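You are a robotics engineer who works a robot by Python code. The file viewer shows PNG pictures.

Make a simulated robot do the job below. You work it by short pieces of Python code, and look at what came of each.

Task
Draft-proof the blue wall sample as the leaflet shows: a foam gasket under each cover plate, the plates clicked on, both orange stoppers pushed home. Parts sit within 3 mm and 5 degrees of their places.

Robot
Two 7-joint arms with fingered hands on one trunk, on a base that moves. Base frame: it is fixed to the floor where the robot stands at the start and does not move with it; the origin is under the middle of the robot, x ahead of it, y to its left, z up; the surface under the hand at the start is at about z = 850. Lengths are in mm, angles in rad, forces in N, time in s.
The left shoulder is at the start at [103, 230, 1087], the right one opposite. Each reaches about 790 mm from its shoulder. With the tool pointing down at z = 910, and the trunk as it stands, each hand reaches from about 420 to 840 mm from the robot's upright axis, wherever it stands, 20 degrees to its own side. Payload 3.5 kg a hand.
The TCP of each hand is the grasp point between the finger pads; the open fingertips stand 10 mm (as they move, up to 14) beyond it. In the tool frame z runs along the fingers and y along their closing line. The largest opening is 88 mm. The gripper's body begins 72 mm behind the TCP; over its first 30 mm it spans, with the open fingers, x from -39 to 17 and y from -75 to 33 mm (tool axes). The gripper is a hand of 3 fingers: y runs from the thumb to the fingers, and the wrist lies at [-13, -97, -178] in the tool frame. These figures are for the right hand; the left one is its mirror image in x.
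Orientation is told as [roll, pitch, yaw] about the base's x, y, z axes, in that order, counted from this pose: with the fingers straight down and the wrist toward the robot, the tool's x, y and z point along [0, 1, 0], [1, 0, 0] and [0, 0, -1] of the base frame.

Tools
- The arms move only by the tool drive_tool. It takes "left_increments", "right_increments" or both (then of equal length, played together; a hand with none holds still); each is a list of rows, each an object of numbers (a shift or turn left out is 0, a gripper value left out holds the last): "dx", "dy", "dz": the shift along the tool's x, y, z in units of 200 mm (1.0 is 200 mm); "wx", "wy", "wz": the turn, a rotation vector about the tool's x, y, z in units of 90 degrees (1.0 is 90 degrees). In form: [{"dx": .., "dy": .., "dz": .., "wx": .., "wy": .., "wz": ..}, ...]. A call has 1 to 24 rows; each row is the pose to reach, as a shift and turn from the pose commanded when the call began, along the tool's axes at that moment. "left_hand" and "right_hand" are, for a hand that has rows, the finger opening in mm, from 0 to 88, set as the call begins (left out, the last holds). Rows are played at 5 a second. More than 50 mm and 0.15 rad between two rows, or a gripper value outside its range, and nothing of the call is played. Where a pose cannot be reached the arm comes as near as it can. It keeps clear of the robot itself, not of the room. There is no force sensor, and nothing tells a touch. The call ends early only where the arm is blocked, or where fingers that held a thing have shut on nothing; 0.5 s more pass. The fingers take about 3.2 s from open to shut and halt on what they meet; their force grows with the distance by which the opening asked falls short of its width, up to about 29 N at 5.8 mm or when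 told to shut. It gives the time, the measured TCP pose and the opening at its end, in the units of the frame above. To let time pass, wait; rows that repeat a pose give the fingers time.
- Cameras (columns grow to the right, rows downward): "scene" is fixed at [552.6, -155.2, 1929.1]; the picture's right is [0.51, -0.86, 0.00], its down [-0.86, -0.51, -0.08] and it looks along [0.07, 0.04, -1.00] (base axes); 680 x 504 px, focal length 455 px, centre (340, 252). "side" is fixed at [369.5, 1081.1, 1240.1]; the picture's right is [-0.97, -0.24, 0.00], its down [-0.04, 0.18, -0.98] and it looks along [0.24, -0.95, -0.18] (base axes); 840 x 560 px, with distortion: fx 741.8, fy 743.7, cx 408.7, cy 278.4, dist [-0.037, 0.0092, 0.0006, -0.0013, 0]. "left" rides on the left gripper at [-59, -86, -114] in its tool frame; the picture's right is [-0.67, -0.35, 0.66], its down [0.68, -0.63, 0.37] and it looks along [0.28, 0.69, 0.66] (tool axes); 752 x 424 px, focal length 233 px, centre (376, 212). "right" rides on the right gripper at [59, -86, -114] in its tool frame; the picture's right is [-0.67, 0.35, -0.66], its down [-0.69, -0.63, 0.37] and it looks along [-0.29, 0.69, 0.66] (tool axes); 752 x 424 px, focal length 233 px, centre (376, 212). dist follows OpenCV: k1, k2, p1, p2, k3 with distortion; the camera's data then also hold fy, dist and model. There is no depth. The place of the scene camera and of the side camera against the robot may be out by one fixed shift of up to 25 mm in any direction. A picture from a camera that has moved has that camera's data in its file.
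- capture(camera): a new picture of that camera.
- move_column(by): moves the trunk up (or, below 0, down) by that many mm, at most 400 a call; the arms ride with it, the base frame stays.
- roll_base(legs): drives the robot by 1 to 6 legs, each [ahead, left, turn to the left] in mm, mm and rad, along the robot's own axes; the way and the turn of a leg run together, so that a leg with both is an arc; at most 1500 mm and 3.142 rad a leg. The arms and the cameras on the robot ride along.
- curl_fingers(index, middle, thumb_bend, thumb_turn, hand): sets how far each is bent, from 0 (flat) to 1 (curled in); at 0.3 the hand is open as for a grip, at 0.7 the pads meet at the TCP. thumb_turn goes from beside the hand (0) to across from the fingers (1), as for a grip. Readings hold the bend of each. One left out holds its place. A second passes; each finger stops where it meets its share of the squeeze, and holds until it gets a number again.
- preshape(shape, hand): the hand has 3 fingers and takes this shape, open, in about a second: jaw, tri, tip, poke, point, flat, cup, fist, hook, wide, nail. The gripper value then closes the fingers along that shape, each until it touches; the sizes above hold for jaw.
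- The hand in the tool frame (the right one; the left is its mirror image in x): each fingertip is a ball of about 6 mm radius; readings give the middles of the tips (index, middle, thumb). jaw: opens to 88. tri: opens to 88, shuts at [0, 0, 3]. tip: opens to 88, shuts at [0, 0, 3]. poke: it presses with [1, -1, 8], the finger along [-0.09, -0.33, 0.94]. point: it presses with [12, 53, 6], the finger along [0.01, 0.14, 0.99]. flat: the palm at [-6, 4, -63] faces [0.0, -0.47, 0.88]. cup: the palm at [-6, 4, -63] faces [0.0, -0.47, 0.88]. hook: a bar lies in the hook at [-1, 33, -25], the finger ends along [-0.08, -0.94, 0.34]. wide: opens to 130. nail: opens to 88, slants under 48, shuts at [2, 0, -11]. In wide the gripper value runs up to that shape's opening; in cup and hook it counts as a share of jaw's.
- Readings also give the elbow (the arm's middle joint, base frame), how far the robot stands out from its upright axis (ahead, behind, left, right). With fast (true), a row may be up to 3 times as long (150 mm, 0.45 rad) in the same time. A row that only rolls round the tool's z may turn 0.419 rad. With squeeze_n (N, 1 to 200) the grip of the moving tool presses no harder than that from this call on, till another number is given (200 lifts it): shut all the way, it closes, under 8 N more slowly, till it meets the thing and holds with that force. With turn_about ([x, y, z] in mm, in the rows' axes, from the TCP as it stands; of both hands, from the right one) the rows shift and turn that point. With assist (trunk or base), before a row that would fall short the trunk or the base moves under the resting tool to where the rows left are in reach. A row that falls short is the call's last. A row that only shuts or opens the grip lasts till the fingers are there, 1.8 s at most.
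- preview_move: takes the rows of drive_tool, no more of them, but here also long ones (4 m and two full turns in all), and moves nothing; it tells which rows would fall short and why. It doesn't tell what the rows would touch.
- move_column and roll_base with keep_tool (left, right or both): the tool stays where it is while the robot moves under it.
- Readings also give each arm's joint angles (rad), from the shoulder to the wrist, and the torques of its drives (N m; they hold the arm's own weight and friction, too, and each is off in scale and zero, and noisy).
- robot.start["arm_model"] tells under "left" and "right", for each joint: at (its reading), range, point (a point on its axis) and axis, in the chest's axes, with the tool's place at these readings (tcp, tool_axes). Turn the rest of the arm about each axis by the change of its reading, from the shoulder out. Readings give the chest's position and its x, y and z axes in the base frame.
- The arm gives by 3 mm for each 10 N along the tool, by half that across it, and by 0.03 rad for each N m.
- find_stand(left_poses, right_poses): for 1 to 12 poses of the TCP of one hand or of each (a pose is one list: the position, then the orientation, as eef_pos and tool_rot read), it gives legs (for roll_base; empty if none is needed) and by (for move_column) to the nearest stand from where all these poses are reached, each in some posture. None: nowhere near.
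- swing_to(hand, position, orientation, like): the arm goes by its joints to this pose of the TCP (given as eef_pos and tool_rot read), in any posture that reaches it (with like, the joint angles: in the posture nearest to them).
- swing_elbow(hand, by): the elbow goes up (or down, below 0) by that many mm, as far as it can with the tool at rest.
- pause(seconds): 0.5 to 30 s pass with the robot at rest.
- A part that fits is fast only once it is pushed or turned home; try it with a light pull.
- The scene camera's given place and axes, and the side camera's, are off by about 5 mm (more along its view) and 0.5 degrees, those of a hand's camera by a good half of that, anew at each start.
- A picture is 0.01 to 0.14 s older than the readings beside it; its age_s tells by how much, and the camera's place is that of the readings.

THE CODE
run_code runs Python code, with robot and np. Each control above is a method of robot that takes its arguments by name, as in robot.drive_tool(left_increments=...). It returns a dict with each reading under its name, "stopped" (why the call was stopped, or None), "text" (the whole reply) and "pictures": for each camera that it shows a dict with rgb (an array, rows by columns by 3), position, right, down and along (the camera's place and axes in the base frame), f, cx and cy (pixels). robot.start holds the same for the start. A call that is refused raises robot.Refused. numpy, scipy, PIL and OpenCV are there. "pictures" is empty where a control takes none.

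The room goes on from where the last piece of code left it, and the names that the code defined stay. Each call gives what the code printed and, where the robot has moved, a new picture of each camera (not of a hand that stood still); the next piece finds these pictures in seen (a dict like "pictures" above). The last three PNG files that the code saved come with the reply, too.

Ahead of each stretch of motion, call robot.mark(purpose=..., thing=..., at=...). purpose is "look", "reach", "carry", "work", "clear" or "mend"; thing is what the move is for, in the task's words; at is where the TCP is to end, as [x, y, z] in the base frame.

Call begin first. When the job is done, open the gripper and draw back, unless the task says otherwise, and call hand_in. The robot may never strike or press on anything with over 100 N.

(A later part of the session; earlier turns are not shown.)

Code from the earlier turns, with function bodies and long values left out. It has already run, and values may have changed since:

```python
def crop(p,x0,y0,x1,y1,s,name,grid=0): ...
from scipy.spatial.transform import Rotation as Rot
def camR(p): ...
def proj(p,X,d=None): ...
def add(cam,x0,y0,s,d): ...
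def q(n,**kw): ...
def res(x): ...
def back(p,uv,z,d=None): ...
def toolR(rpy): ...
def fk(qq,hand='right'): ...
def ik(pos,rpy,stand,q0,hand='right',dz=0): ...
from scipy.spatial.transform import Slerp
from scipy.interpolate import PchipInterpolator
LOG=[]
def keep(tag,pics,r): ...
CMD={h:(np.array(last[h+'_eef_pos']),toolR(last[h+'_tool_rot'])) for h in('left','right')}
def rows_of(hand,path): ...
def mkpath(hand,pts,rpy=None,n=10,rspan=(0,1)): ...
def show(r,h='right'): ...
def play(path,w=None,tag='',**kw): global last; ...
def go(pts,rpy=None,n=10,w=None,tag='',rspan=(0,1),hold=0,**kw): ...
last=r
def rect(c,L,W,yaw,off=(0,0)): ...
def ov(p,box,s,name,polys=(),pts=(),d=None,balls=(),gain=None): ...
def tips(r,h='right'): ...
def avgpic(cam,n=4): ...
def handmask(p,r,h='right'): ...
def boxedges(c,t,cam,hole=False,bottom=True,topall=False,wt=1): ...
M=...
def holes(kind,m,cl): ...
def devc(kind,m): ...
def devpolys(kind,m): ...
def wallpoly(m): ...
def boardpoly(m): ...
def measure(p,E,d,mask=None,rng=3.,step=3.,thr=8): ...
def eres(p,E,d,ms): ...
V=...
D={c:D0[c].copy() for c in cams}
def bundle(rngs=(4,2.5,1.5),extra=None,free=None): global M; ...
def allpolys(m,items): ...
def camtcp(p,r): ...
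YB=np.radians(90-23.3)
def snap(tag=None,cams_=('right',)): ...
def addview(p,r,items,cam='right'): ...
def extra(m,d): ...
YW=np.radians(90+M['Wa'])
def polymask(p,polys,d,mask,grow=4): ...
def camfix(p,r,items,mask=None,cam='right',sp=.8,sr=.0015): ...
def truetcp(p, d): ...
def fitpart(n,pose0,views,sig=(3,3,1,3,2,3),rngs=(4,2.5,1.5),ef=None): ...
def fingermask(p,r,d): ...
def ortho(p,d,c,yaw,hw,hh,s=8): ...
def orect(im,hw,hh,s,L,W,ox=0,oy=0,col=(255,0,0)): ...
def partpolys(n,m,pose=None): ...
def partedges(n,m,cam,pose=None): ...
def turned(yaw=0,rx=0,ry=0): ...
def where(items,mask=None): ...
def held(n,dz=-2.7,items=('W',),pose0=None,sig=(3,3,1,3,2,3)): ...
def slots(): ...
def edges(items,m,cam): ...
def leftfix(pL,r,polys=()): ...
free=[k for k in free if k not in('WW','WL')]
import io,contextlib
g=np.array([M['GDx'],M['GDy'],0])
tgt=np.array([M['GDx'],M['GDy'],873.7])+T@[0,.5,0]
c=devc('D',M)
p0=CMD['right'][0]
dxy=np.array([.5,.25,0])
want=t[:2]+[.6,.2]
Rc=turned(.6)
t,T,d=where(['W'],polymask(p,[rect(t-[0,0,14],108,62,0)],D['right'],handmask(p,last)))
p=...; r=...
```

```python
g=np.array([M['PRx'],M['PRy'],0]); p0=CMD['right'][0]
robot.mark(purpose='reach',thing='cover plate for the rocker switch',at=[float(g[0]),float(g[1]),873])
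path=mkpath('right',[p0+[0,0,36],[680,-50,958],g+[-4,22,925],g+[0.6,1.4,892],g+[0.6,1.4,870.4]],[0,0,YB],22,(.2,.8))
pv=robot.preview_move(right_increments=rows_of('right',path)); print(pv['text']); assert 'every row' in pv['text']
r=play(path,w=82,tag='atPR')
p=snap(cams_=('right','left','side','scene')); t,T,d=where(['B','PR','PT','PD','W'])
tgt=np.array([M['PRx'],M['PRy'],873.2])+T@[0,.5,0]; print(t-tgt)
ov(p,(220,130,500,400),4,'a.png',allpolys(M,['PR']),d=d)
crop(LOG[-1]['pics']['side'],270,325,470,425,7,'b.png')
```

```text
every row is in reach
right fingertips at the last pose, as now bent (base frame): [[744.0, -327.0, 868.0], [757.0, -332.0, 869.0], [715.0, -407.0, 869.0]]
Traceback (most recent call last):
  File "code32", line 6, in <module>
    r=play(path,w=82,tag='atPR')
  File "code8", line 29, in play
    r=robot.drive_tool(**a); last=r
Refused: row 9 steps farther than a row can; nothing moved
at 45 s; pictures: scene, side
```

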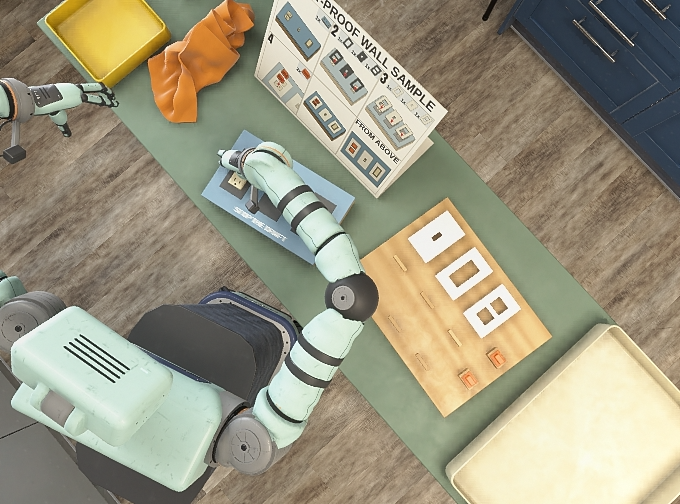

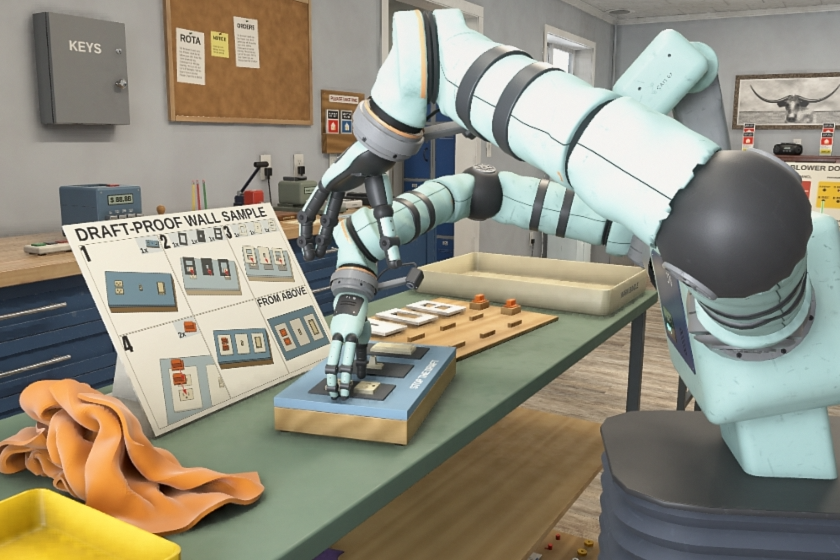

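```python
def mkpath(hand,pts,rpy=None,n=10,rspan=(0,1)):
    p0,Rc=CMD[hand]; R1=Rc if rpy is None else (toolR(rpy) if np.ndim(rpy)==1 else rpy)
    W=np.array([p0]+[np.array(p,float) for p in pts]); L=np.r_[0,np.cumsum(np.linalg.norm(np.diff(W,axis=0),axis=1)**0.75+1e-6)]; L/=L[-1]
    f=PchipInterpolator(L,W); sl=Slerp([0,1],Rot.from_matrix([Rc,R1])); us=np.linspace(0,1,2001); Q=f(us)
    ds=np.linalg.norm(np.diff(Q,axis=0),axis=1)+1e-9; S=np.cumsum(ds)-ds/2; Lt=ds.sum()
    v=np.minimum(45,np.sqrt(25+18*np.minimum(S,Lt-S))); T=np.r_[0,np.cumsum(ds/v)]; T/=T[-1]
    out=[(f(u),sl(np.clip((u-rspan[0])/(rspan[1]-rspan[0]),0,1)).as_matrix()) for u in np.interp(np.arange(1,n+1)/n,T,us)]
    return out
path=mkpath('right',[p0+[0,0,36],[680,-50,958],g+[-4,22,925],g+[0.6,1.4,892],g+[0.6,1.4,870.4]],[0,0,YB],22,(.2,.8))
print(np.array([a for a,b in path]).round(0).tolist())
r=play(path,w=82,tag='atPR')
p=snap(cams_=('right','left','side','scene')); t,T,d=where(['B','PR','PT','PD','W'])
tgt=np.array([M['PRx'],M['PRy'],873.2])+T@[0,.5,0]; print(t-tgt)
ov(p,(220,130,500,400),4,'a.png',allpolys(M,['PR']),d=d)
crop(LOG[-1]['pics']['side'],270,325,470,425,7,'b.png')
```

```text
[[667.0, 181.0, 915.0], [667.0, 181.0, 928.0], [667.0, 179.0, 946.0], [668.0, 154.0, 950.0], [670.0, 123.0, 953.0], [672.0, 86.0, 955.0], [674.0, 49.0, 956.0], [676.0, 13.0, 957.0], [678.0, -24.0, 958.0], [681.0, -61.0, 958.0], [685.0, -98.0, 957.0], [690.0, -134.0, 956.0], [695.0, -171.0, 953.0], [702.0, -207.0, 950.0], [708.0, -243.0, 947.0], [715.0, -279.0, 942.0], [721.0, -314.0, 935.0], [727.0, -344.0, 926.0], [731.0, -361.0, 909.0], [732.0, -367.0, 891.0], [732.0, -367.0, 878.0], [732.0, -367.0, 870.0]]
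t 50.6 stop None pos [733.2, -368.4, 873.1] cmd [ 732.4  -366.72  870.4 ] rot [-0.006, 0.002, 1.167] w 79.9 tips [[5.7, 46.4, 3.1], [-8.8, 45.7, 2.7], [-0.1, -47.9, 2.2]]
   q [1.225, 1.457, -1.047, 0.998, 2.768, -1.548, -0.911] tau [13.07, 7.22, 6.98, -0.39, 0.47, 0.1, -0.03] elbow [418.6, -411.3, 1076.2] chest [174.2, 69.5, 1067.0]
camTCP [ 732.88 -368.68  875.48]
true tcp [ 734.05 -367.98  873.81] cmd [ 732.4  -366.72  870.4 ] rpy [-0.01  0.13 66.91]
[ 2.05 -0.33  0.61]
at 51 s; pictures: scene, right, side, a.png, b.png
```

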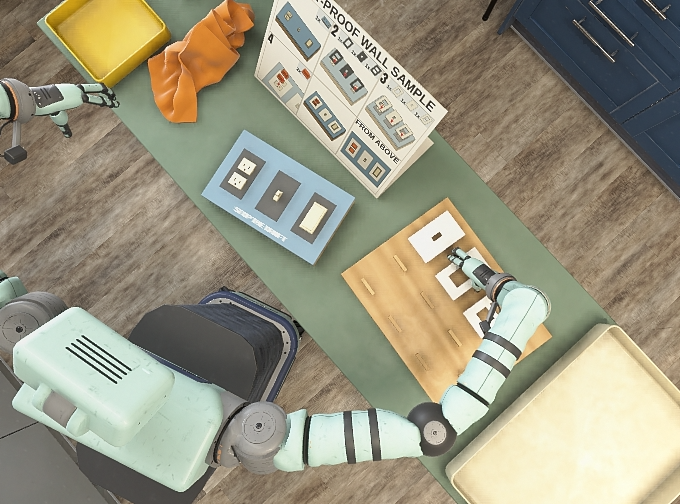

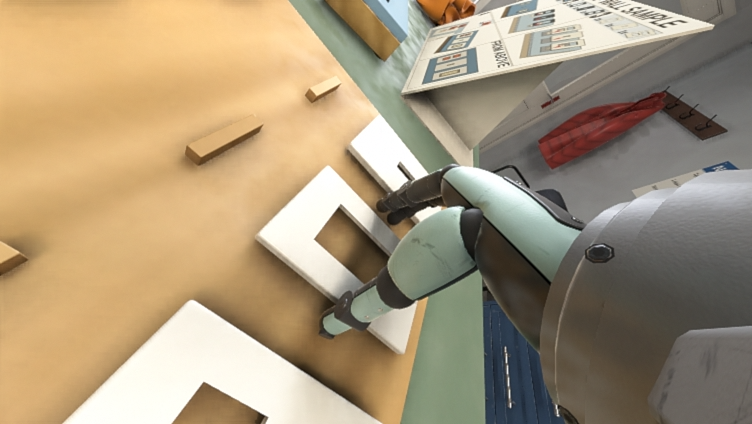

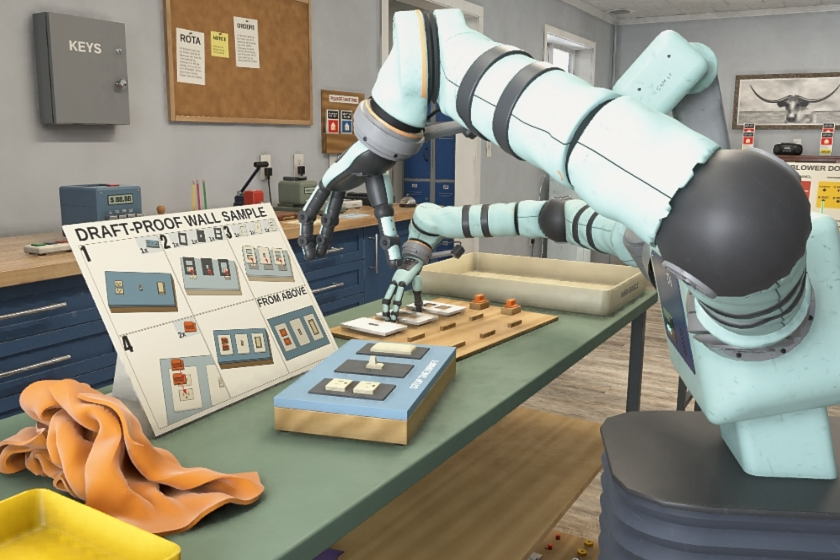

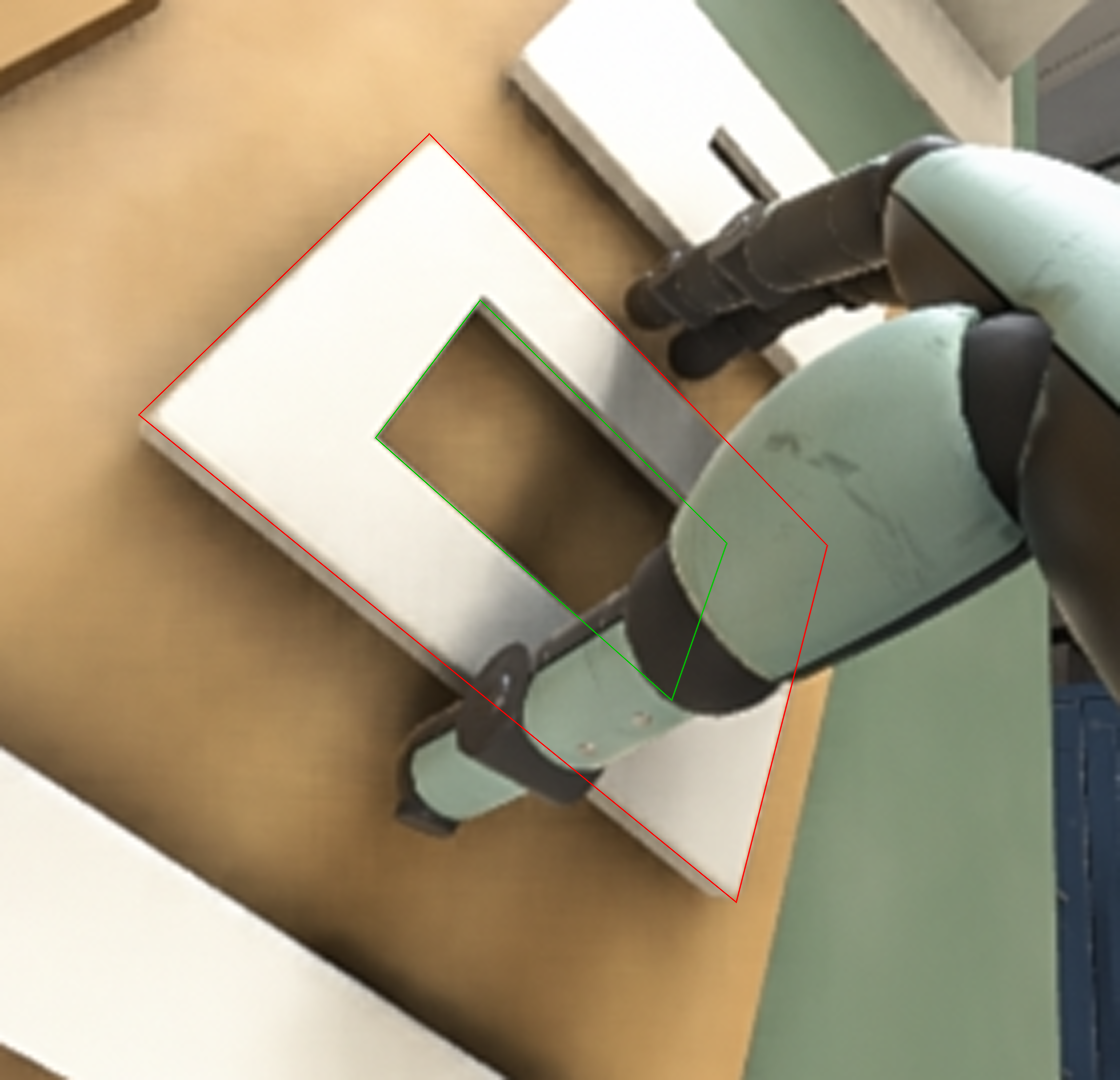

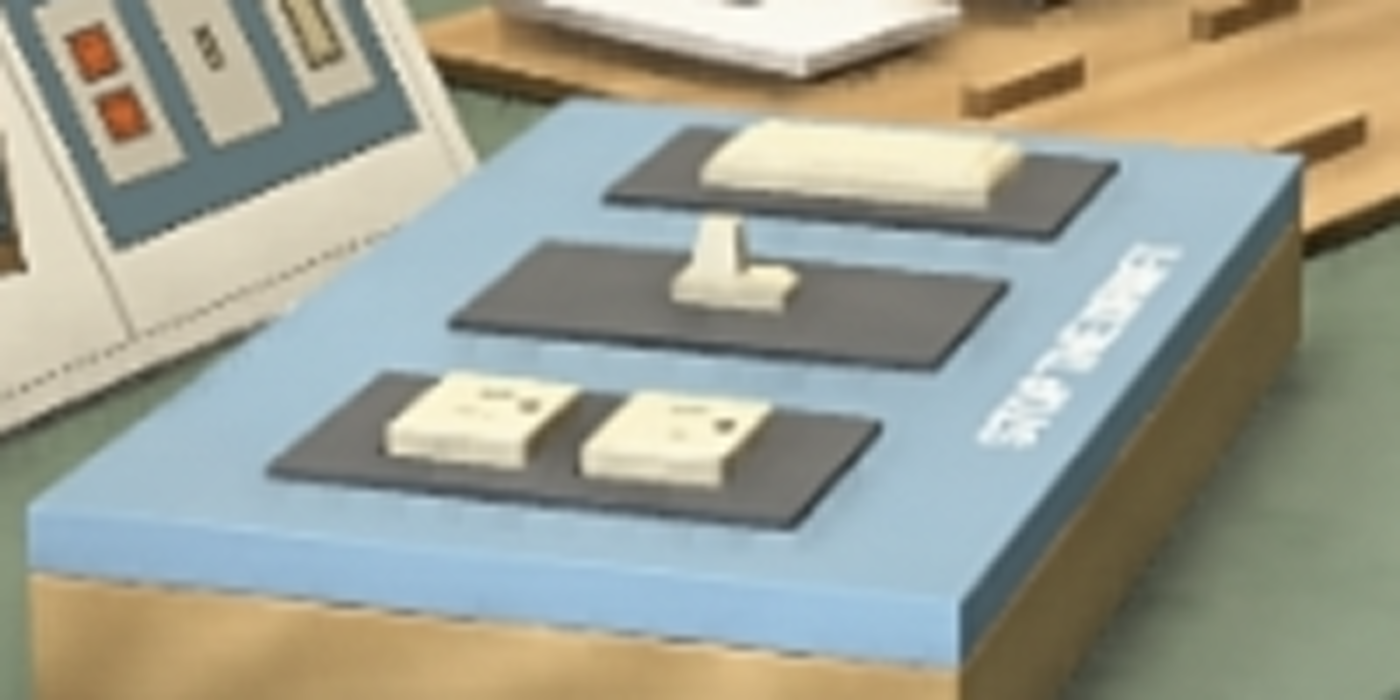

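```python
addview(p,last,['B','PR','PT','PD','W'])
pics=LOG[-1]['pics']
for k in 'RTD':
    c=devc(k,M); M['g'+k+'x'],M['g'+k+'y'],M['g'+k+'a']=c[0],c[1],M['Wa']
M['gz']=2.5
def gpose(k,m): return [m['g'+k+'x'],m['g'+k+'y'],m['Wz']+m['gz'],m['g'+k+'a'],0,0]
def edges(items,m,cam):
    E=[]
    for it in items:
        if it=='B': E+=boxedges(boardpoly(m),6,cam,bottom=False,wt=.7)
        elif it=='W': E+=boxedges(wallpoly(m),m['Wt'],cam,bottom=False,topall=True)
        elif it=='W2': E+=boxedges(wallpoly(m),m['Wt'],cam,bottom=True,wt=.5)
        elif it[0]=='g': E+=boxedges(partpolys('G'+it[1],m,gpose(it[1],m))[0],m['gz'],cam,bottom=True)
        elif it[0]=='p': E+=boxedges(partpolys('P'+it[1],m,PP[it[1]])[0],5,cam,bottom=False)
        else: E+=partedges(it,m,cam)
    return E
addview(pics['scene'],last,['W','gR','gT','gD'],'scene'); addview(pics['side'],last,['W','gT','gD'],'side')
L_={l['tag']:l for l in LOG}
for tag,it in(('relGR',['W','gR']),('relGT',['W','gR','gT']),('relGD',['W','gT','gD'])): addview(L_[tag]['pics']['right'],L_[tag]['r'],it)
free+=['gz']+['g'+k+a for k in'RTD' for a in'xya']
with contextlib.redirect_stdout(io.StringIO()): bundle((3,1.5),extra,free)
print({k:round(float(M[k]),2) for k in('Wx','Wy','Wz','Wa','Wt','Gz','Pz','gz','PL','PW','PRhL','PRhW')},D['right'][:3],np.degrees(D['right'][3:]))
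for k in'RTD': print(k,np.array(gpose(k,M)[:4])-np.r_[devc(k,M),M['Wa']])
t,T,d=where(['B','PR','PT','PD','W']); tgt=np.array([M['PRx'],M['PRy'],M['Pz']+1.2])+T@[0,.5,0]; print(t-tgt)
r=play([(CMD['right'][0]+tgt-t,CMD['right'][1])],tag='atPR2')
r=play([CMD['right']],w=0,squeeze_n=9,tag='gripPR')
p=snap(); t,T,d=where(['B','PT','PD','W']); ov(p,(220,130,500,400),4,'a.png',allpolys(M,['PR']),d=d)
```

```text
{'Wx': 662.77, 'Wy': 85.28, 'Wz': 897.46, 'Wa': -1.11, 'Wt': 3.56, 'Gz': 870.84, 'Pz': 871.42, 'gz': 3.13, 'PL': 114.24, 'PW': 69.83, 'PRhL': 65.3, 'PRhW': 32.73} [-1.31  0.33 -0.69] [ 0.06 -0.18  0.17]
R [ 0.12  0.18  3.13 -0.36]
T [0.3  0.51 3.13 0.13]
D [ 0.42  0.42  3.13 -0.28]
true tcp [ 733.4  -367.88  874.32] cmd [ 732.4  -366.72  870.4 ] rpy [-0.13  0.15 66.89]
[ 1.95 -0.27  1.7 ]
t 51.1 stop None pos [730.8, -368.3, 870.6] cmd [ 730.45 -366.45  868.7 ] rot [-0.008, 0.0, 1.167] w 79.9 tips [[5.7, 46.4, 3.1], [-8.8, 45.7, 2.7], [-0.1, -47.9, 2.2]]
   q [1.213, 1.47, -1.045, 1.023, 2.766, -1.531, -0.915] tau [12.68, 6.79, 7.08, -0.79, 0.54, 0.04, -0.02] elbow [419.8, -414.2, 1075.4] chest [174.1, 69.4, 1067.0]
t 52.5 stop None pos [731.0, -368.1, 870.6] cmd [ 730.45 -366.45  868.7 ] rot [-0.008, 0.0, 1.167] w 65.9 tips [[4.9, 39.5, 3.2], [-8.3, 40.1, 3.2], [-0.2, -38.0, 2.6]]
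   q [1.213, 1.47, -1.045, 1.021, 2.768, -1.532, -0.915] tau [12.7, 6.82, 7.22, -0.66, 0.47, 0.09, -0.02] elbow [419.8, -414.2, 1075.4] chest [174.2, 69.5, 1067.0]
camTCP [ 731.48 -367.06  872.28]
true tcp [ 730.59 -367.26  872.54] cmd [ 730.45 -366.45  868.7 ] rpy [-0.14  0.09 66.88]
at 53 s; pictures: scene, right, side, a.png
```

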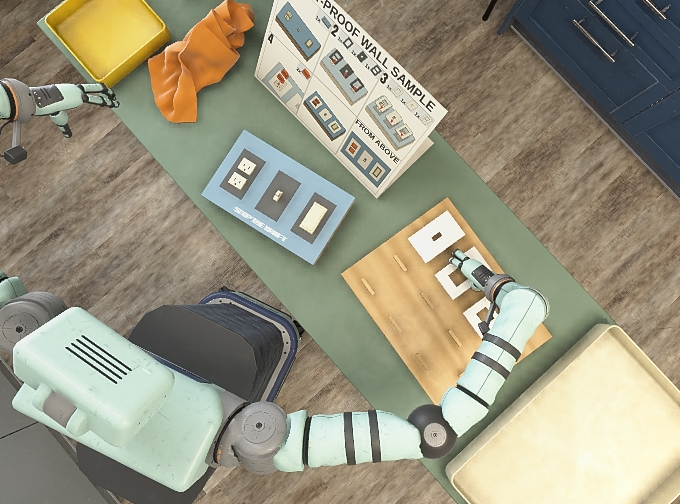

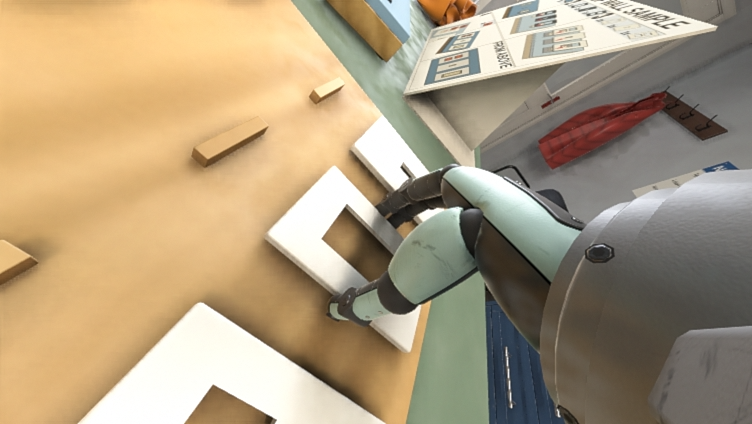

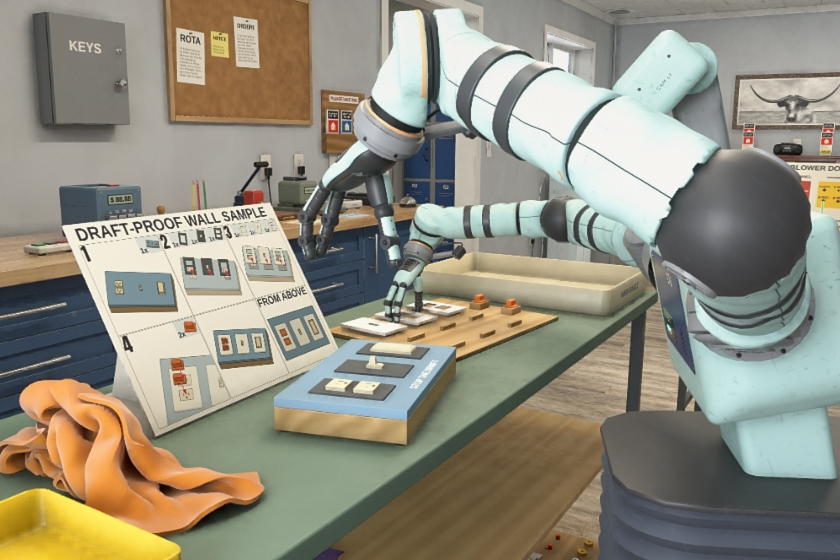

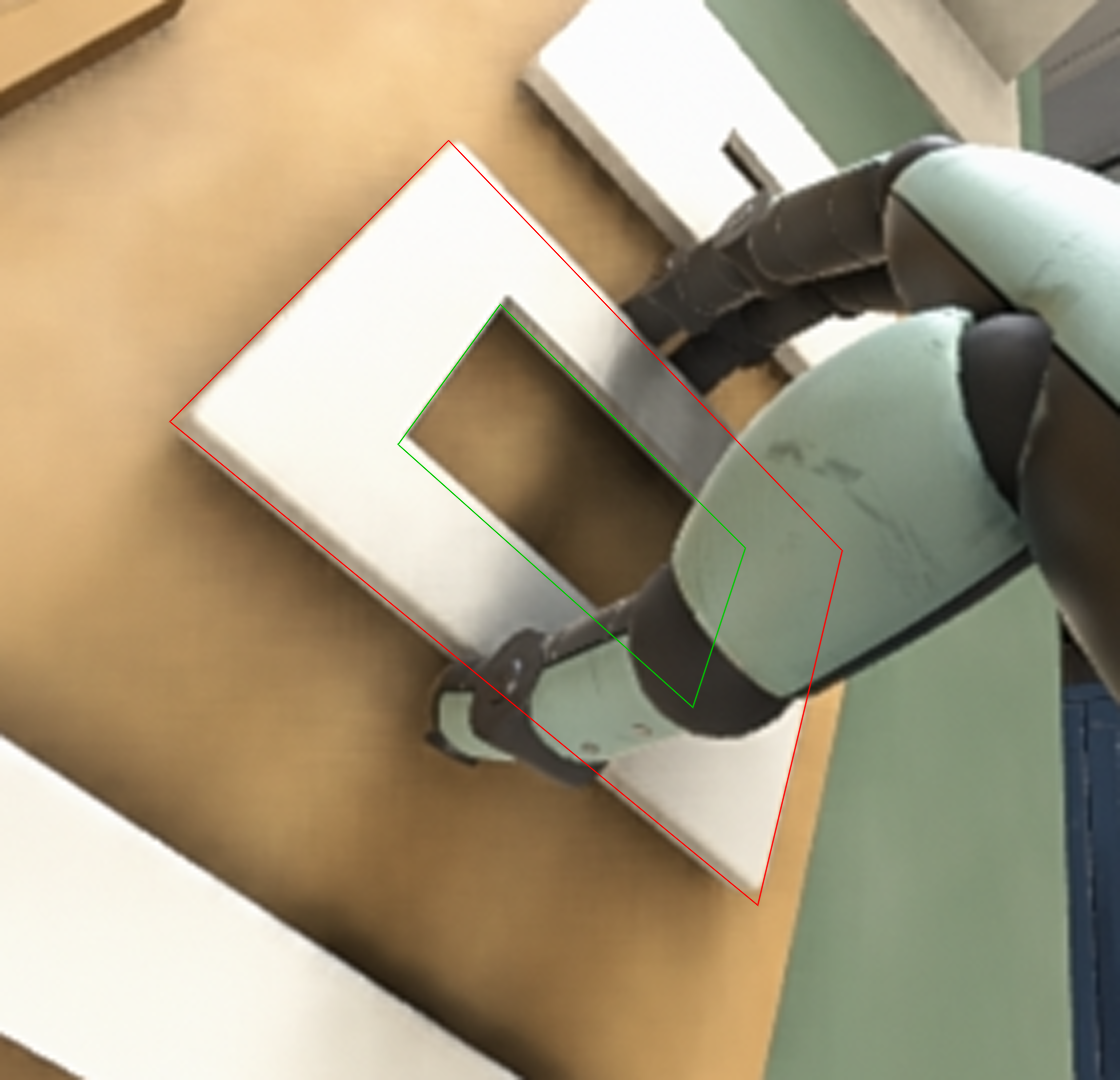

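```python
M.update(Pc=1.5,Pt=5.5,Pi=1.5,Gt=3.0,Wt=10)
def hulledges(rings,cam,wt=1):
    # rings: list of 4x3 outlines of one convex body; keeps per side the outermost edge as seen from cam
    E=[]; cen=rings[0].mean(0)
    for i in range(4):
        a,b=rings[0][i],rings[0][(i+1)%4]; n=(a+b)/2-cen; n/=np.linalg.norm(n); up=np.cross(n,b-a); up/=np.linalg.norm(up); up*=np.sign(up[2])
        ang=[np.arctan2((R_[i]-cam)@n,(cam-R_[i])@up) for R_ in rings]; k=int(np.argmax(ang))
        E.append((rings[k][i],rings[k][(i+1)%4],wt))
    return E
def poseR(x): return Rot.from_euler('xyz',[x[4],x[5],x[3]],degrees=True).as_matrix()
def partedges(n,m,cam,pose=None):
    po=partpolys(n,m,pose); bt=(n[0]=='G' and pose is not None); ta=cam[2]>1800
    if ta: bt=False
    if n[0]=='P':
        x=pose if pose is not None else [m[n+'x'],m[n+'y'],m['Pz'],m[n+'a'],0,0]; R=poseR(x)
        E=hulledges([rect([0,0,z],m['PL']-2*i,m['PW']-2*i,0)@R.T+x[:3] for z,i in((0,m['Pi']),(-m['Pc'],0),(-m['Pt'],0))],cam)
    else: E=boxedges(po[0],m[n[0]+'t'],cam,bottom=bt,topall=ta)
    for h in po[1:]: E+=boxedges(h,m[n[0]+'t'],cam,hole=True,bottom=bt,topall=ta)
    return E
def edges(items,m,cam):
    E=[]
    for it in items:
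        if it=='B': E+=boxedges(boardpoly(m),6,cam,bottom=False,wt=.7)
        elif it=='W': E+=boxedges(wallpoly(m),m['Wt'],cam,bottom=False,topall=True)
        elif it=='W2': E+=boxedges(wallpoly(m),m['Wt'],cam,bottom=True,wt=.3)
        elif it[0]=='g': E+=boxedges(partpolys('G'+it[1],m,gpose(it[1],m))[0],m['gz'],cam,bottom=True)
        elif it[0]=='p': E+=partedges('P'+it[1],m,cam,PP[it[1]])[:4]
        else: E+=partedges(it,m,cam)
    return E
free=[k for k in free if k!='Wt']+['Pt','Pi']
M['PL']+=1; M['PW']+=.5
with contextlib.redirect_stdout(io.StringIO()): bundle((2,1.5),extra,free)
print({k:round(float(M[k]),2) for k in('Wx','Wy','Wz','Wa','Gz','Pz','gz','PL','PW','Pt','Pi','PRhL','PRhW')},D['right'][:3],np.degrees(D['right'][3:]))
c=devc('R',M)
robot.mark(purpose='carry',thing='cover plate for the rocker switch',at=[float(c[0]),float(c[1]),909])
p0=CMD['right'][0]
r=go([p0+[0,0,24],[695,-215,935],[c[0]+2,c[1]-30,938],[c[0]-.3,c[1]-.3,918]],[0,0,YW+.008],n=17,rspan=(.12,.85),tag='hoverPR')
p=snap(cams_=('right','left','side')); off,t=held('PR',dz=-1.2,items=('W','gT','gD'))
```

```text
{'Wx': 662.74, 'Wy': 85.32, 'Wz': 897.5, 'Wa': -1.11, 'Gz': 870.86, 'Pz': 871.8, 'gz': 3.14, 'PL': 113.93, 'PW': 70.19, 'Pt': 6.32, 'Pi': 0.81, 'PRhL': 66.52, 'PRhW': 33.6} [-1.25  0.3  -0.77] [ 0.06 -0.16  0.16]
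t 56.9 stop None pos [661.1, -10.5, 918.5] cmd [660.61  -9.96 918.  ] rot [0.001, 0.004, 1.562] w 66.0 tips [[5.4, 39.4, 4.1], [-8.3, 40.1, 3.2], [0.1, -38.9, 2.9]]
   q [1.436, 1.112, -0.96, 1.745, 2.278, -1.367, -0.199] tau [15.69, 3.95, 8.82, -0.07, 0.31, 0.16, -0.04] elbow [497.0, -336.6, 1061.4] chest [172.4, 70.1, 1067.3]
camTCP [661.44 -10.98 919.3 ]
tcp [661.05 -10.57 919.93] cmd [660.61  -9.96 918.  ] 
 right only: off [ 1.89  0.48 21.67  0.12 -0.34 -0.72] in tool [-1.73  1.4   0.76]
 all: off [ 1.8   0.37 21.81  0.16 -0.38 -0.67] in tool [-1.65  1.29  0.61]
at 57 s; pictures: scene, right, side, a.png
```

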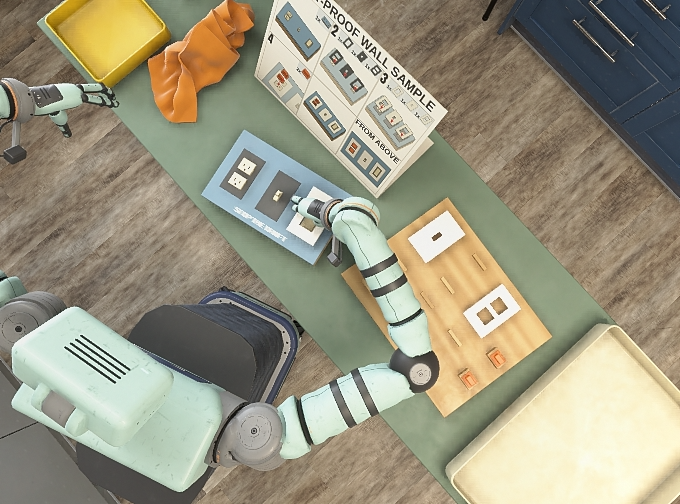

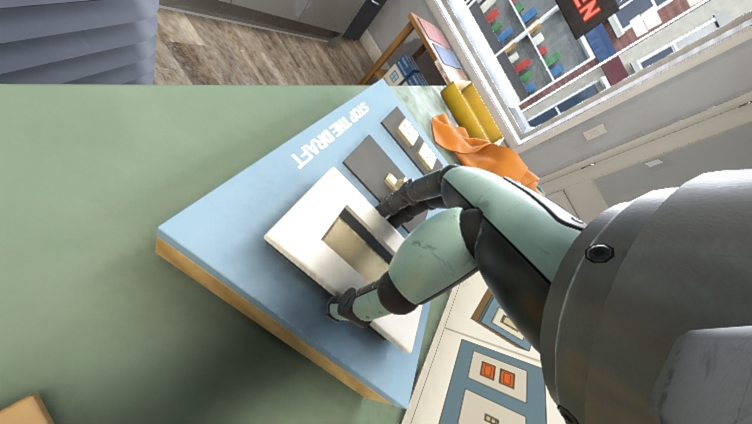

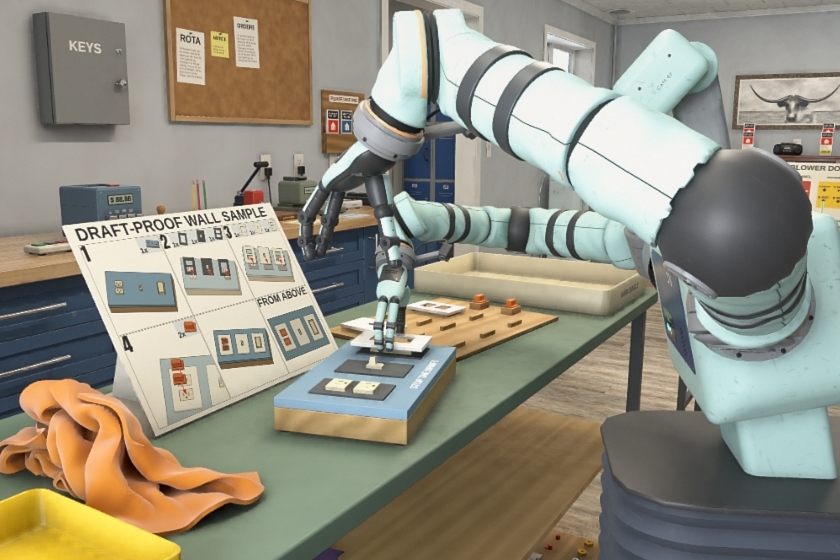

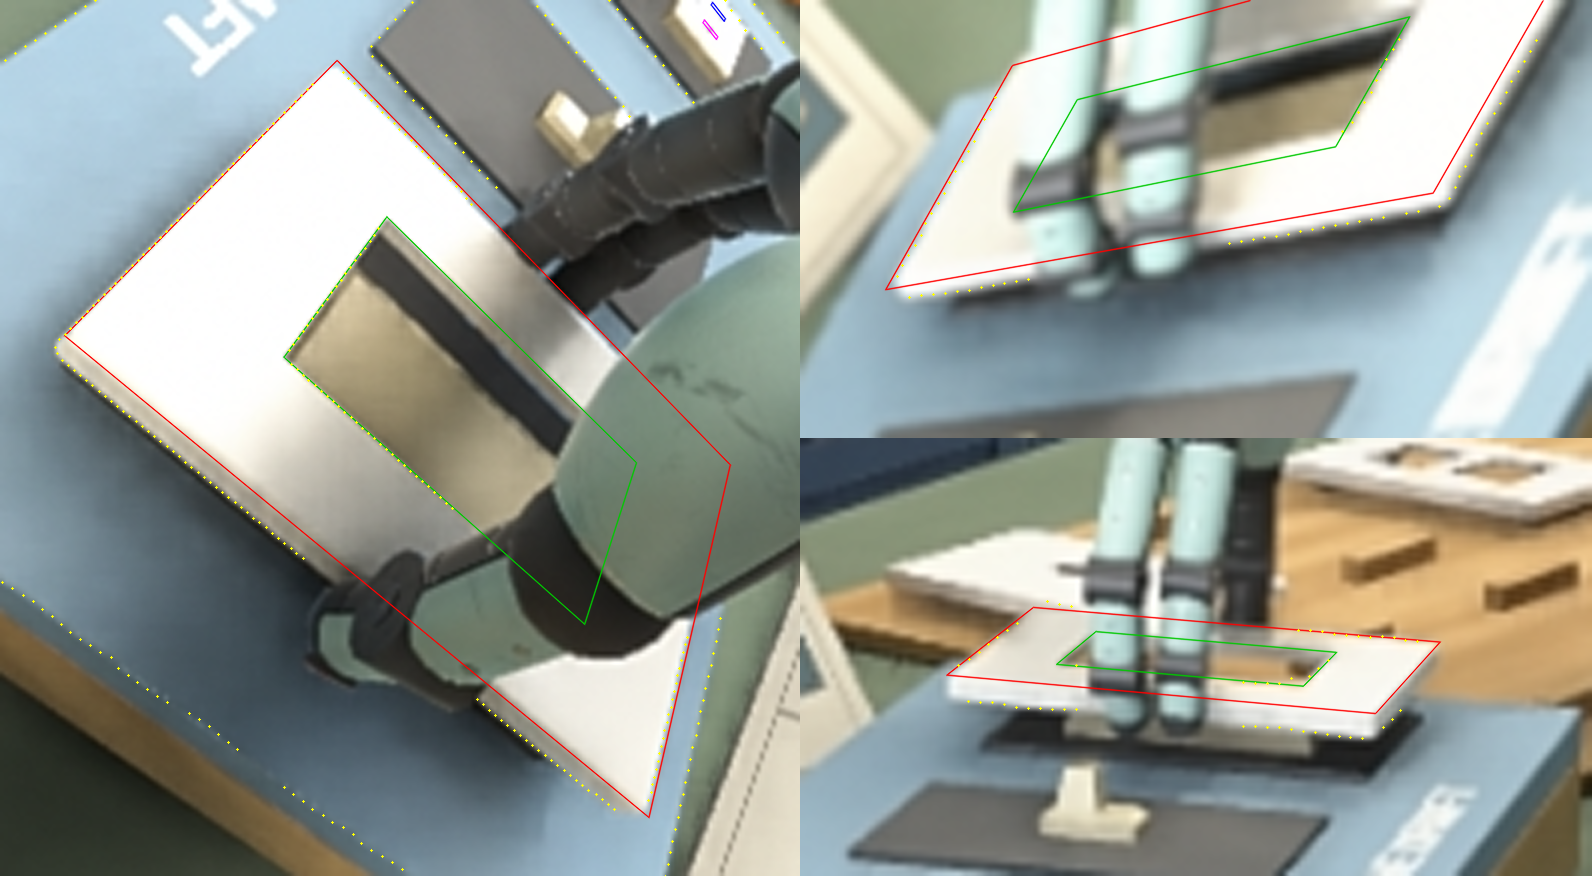

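```python
def lower(off,t,zt,tag,gain=.85,yawgain=1):
    p0=CMD['right'][0]; dxy=-np.r_[off[:2],0]*gain; Rc=turned(-off[3]*yawgain); dz=zt-t[2]
    return play([(p0+dxy+[0,0,dz*f_],Rc) for f_ in(.22,.52,.8,1)],tag=tag)
r=lower(off,t,909,'downPR')
p=snap(cams_=('right','left','side')); off,t=held('PR',dz=-.7,items=('W','gT','gD'))
```

```text
t 58.0 stop None pos [660.0, -11.0, 908.1] cmd [659.05 -10.31 907.07] rot [0.001, 0.004, 1.562] w 66.0 tips [[5.4, 39.4, 4.1], [-8.3, 40.1, 3.2], [0.1, -38.9, 2.9]]
   q [1.414, 1.11, -0.962, 1.758, 2.253, -1.346, -0.208] tau [15.7, 3.56, 8.67, 0.18, 0.26, 0.19, -0.05] elbow [498.0, -335.0, 1057.5] chest [172.4, 70.1, 1067.3]
camTCP [659.84 -10.88 909.2 ]
tcp [659.07 -10.7  909.44] cmd [659.05 -10.31 907.07] 
 right only: off [-0.1   0.39 11.1   0.03 -0.36 -0.8 ] in tool [-1.72  1.45  0.83]
 all: off [-0.16  0.28 11.24  0.1  -0.39 -0.68] in tool [-1.66  1.34  0.69]
at 58 s; pictures: scene, right, side, a.png
```

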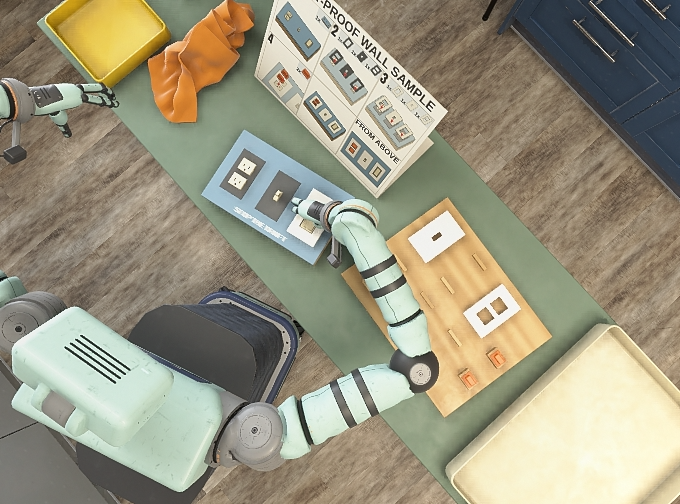

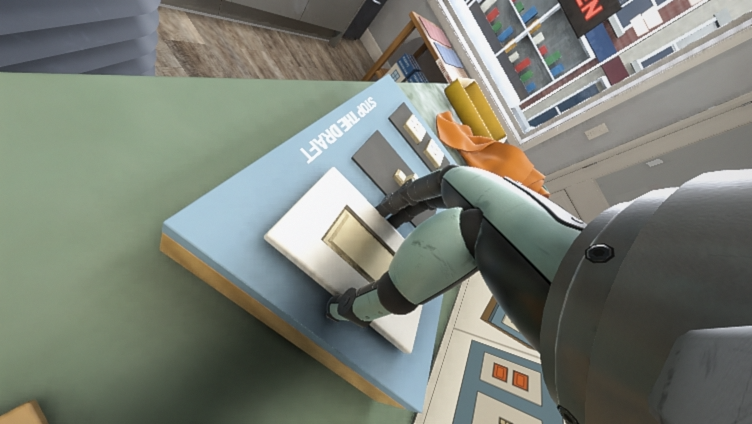

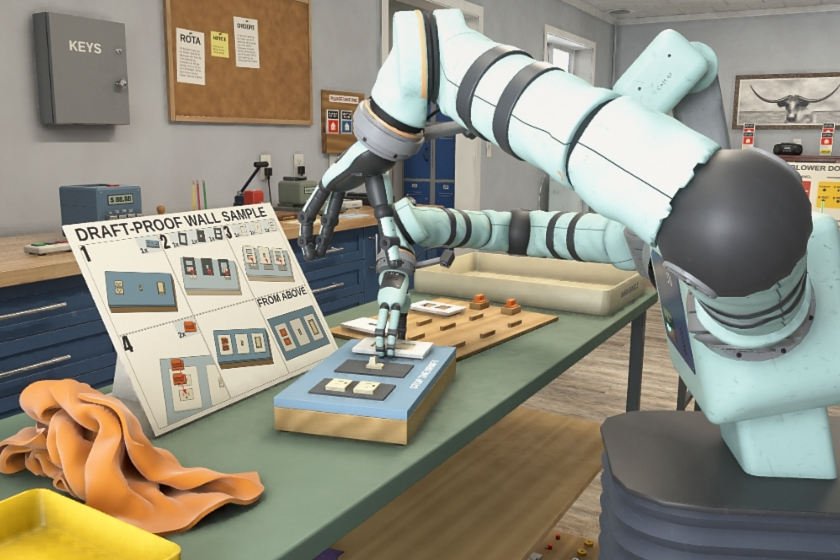

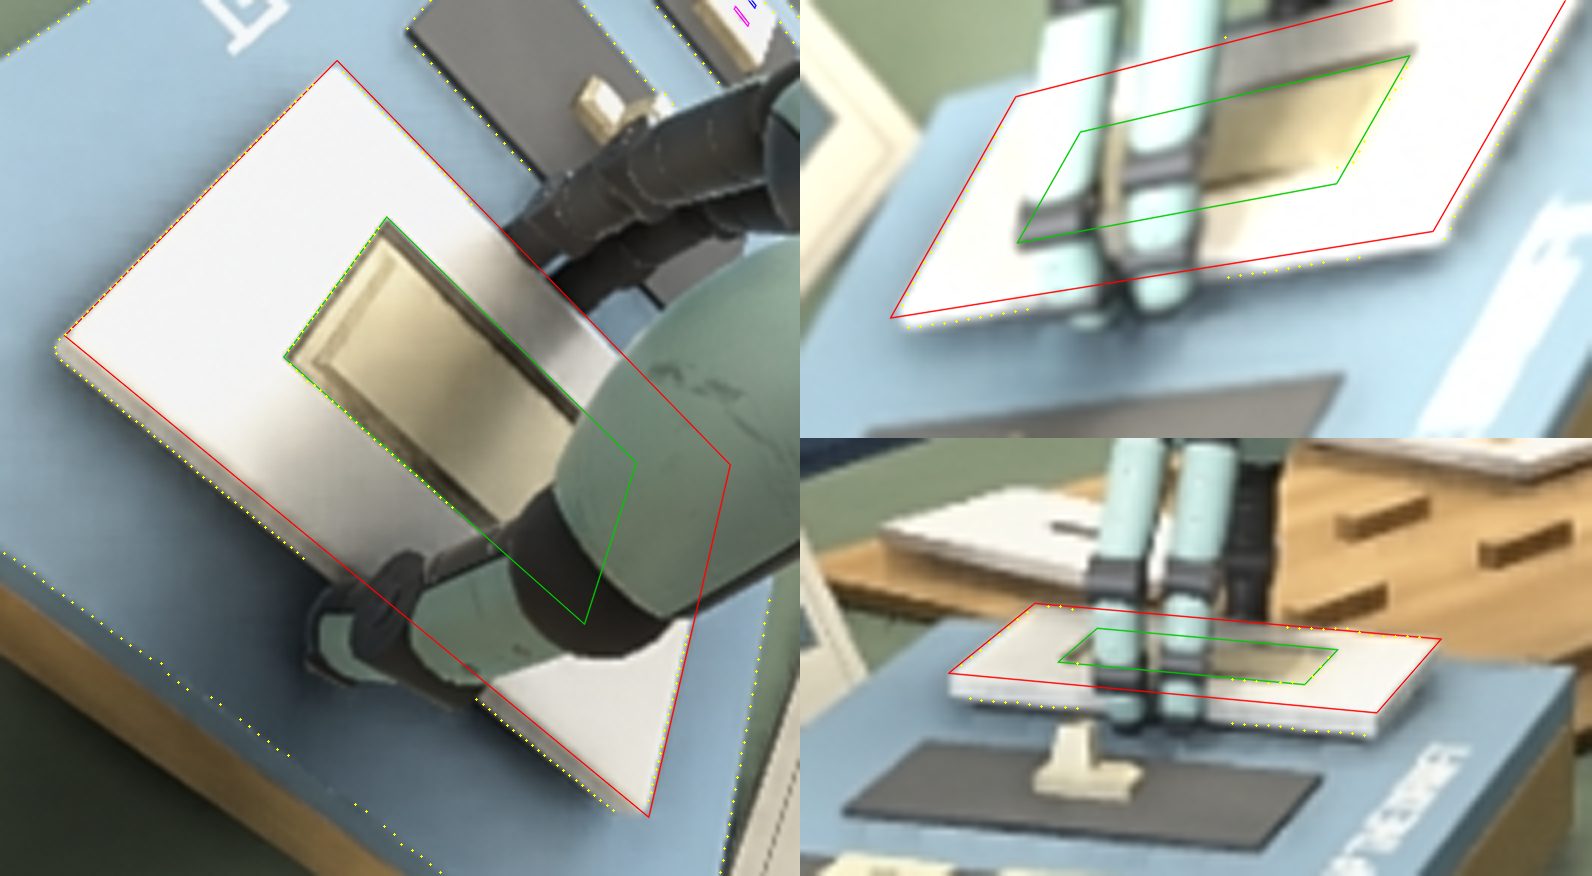

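```python
r=play([(CMD['right'][0]+[0,-.2,-.6],CMD['right'][1])]*2,w=78,tag='relPR')
p=snap(cams_=('right','left','side'))
off,t=held('PR',items=('W','gT','gD'),pose0=np.r_[devc('R',M)+[0,0,7.5],M['Wa'],0,0],sig=(1,1,3,2,2,2))
```

```text
t 59.4 stop None pos [660.1, -11.0, 907.8] cmd [659.05 -10.51 906.47] rot [0.001, 0.004, 1.562] w 77.0 tips [[5.2, 43.7, 3.4], [-9.0, 46.3, 3.0], [0.9, -45.2, 1.4]]
   q [1.412, 1.11, -0.962, 1.756, 2.253, -1.346, -0.208] tau [15.69, 3.7, 8.52, 0.01, 0.19, 0.15, -0.02] elbow [498.0, -335.0, 1057.5] chest [172.3, 70.1, 1067.3]
camTCP [659.94 -10.88 908.7 ]
tcp [659.23 -10.71 909.09] cmd [659.05 -10.51 906.47] 
 right only: off [ 0.1   0.39  8.54  0.14  0.09 -0.22] in tool [-1.76  1.47  3.05]
 all: off [ 0.03  0.25  8.75  0.21  0.11 -0.08] in tool [-1.7   1.32  2.83]
at 59 s; pictures: scene, right, side, a.png
```

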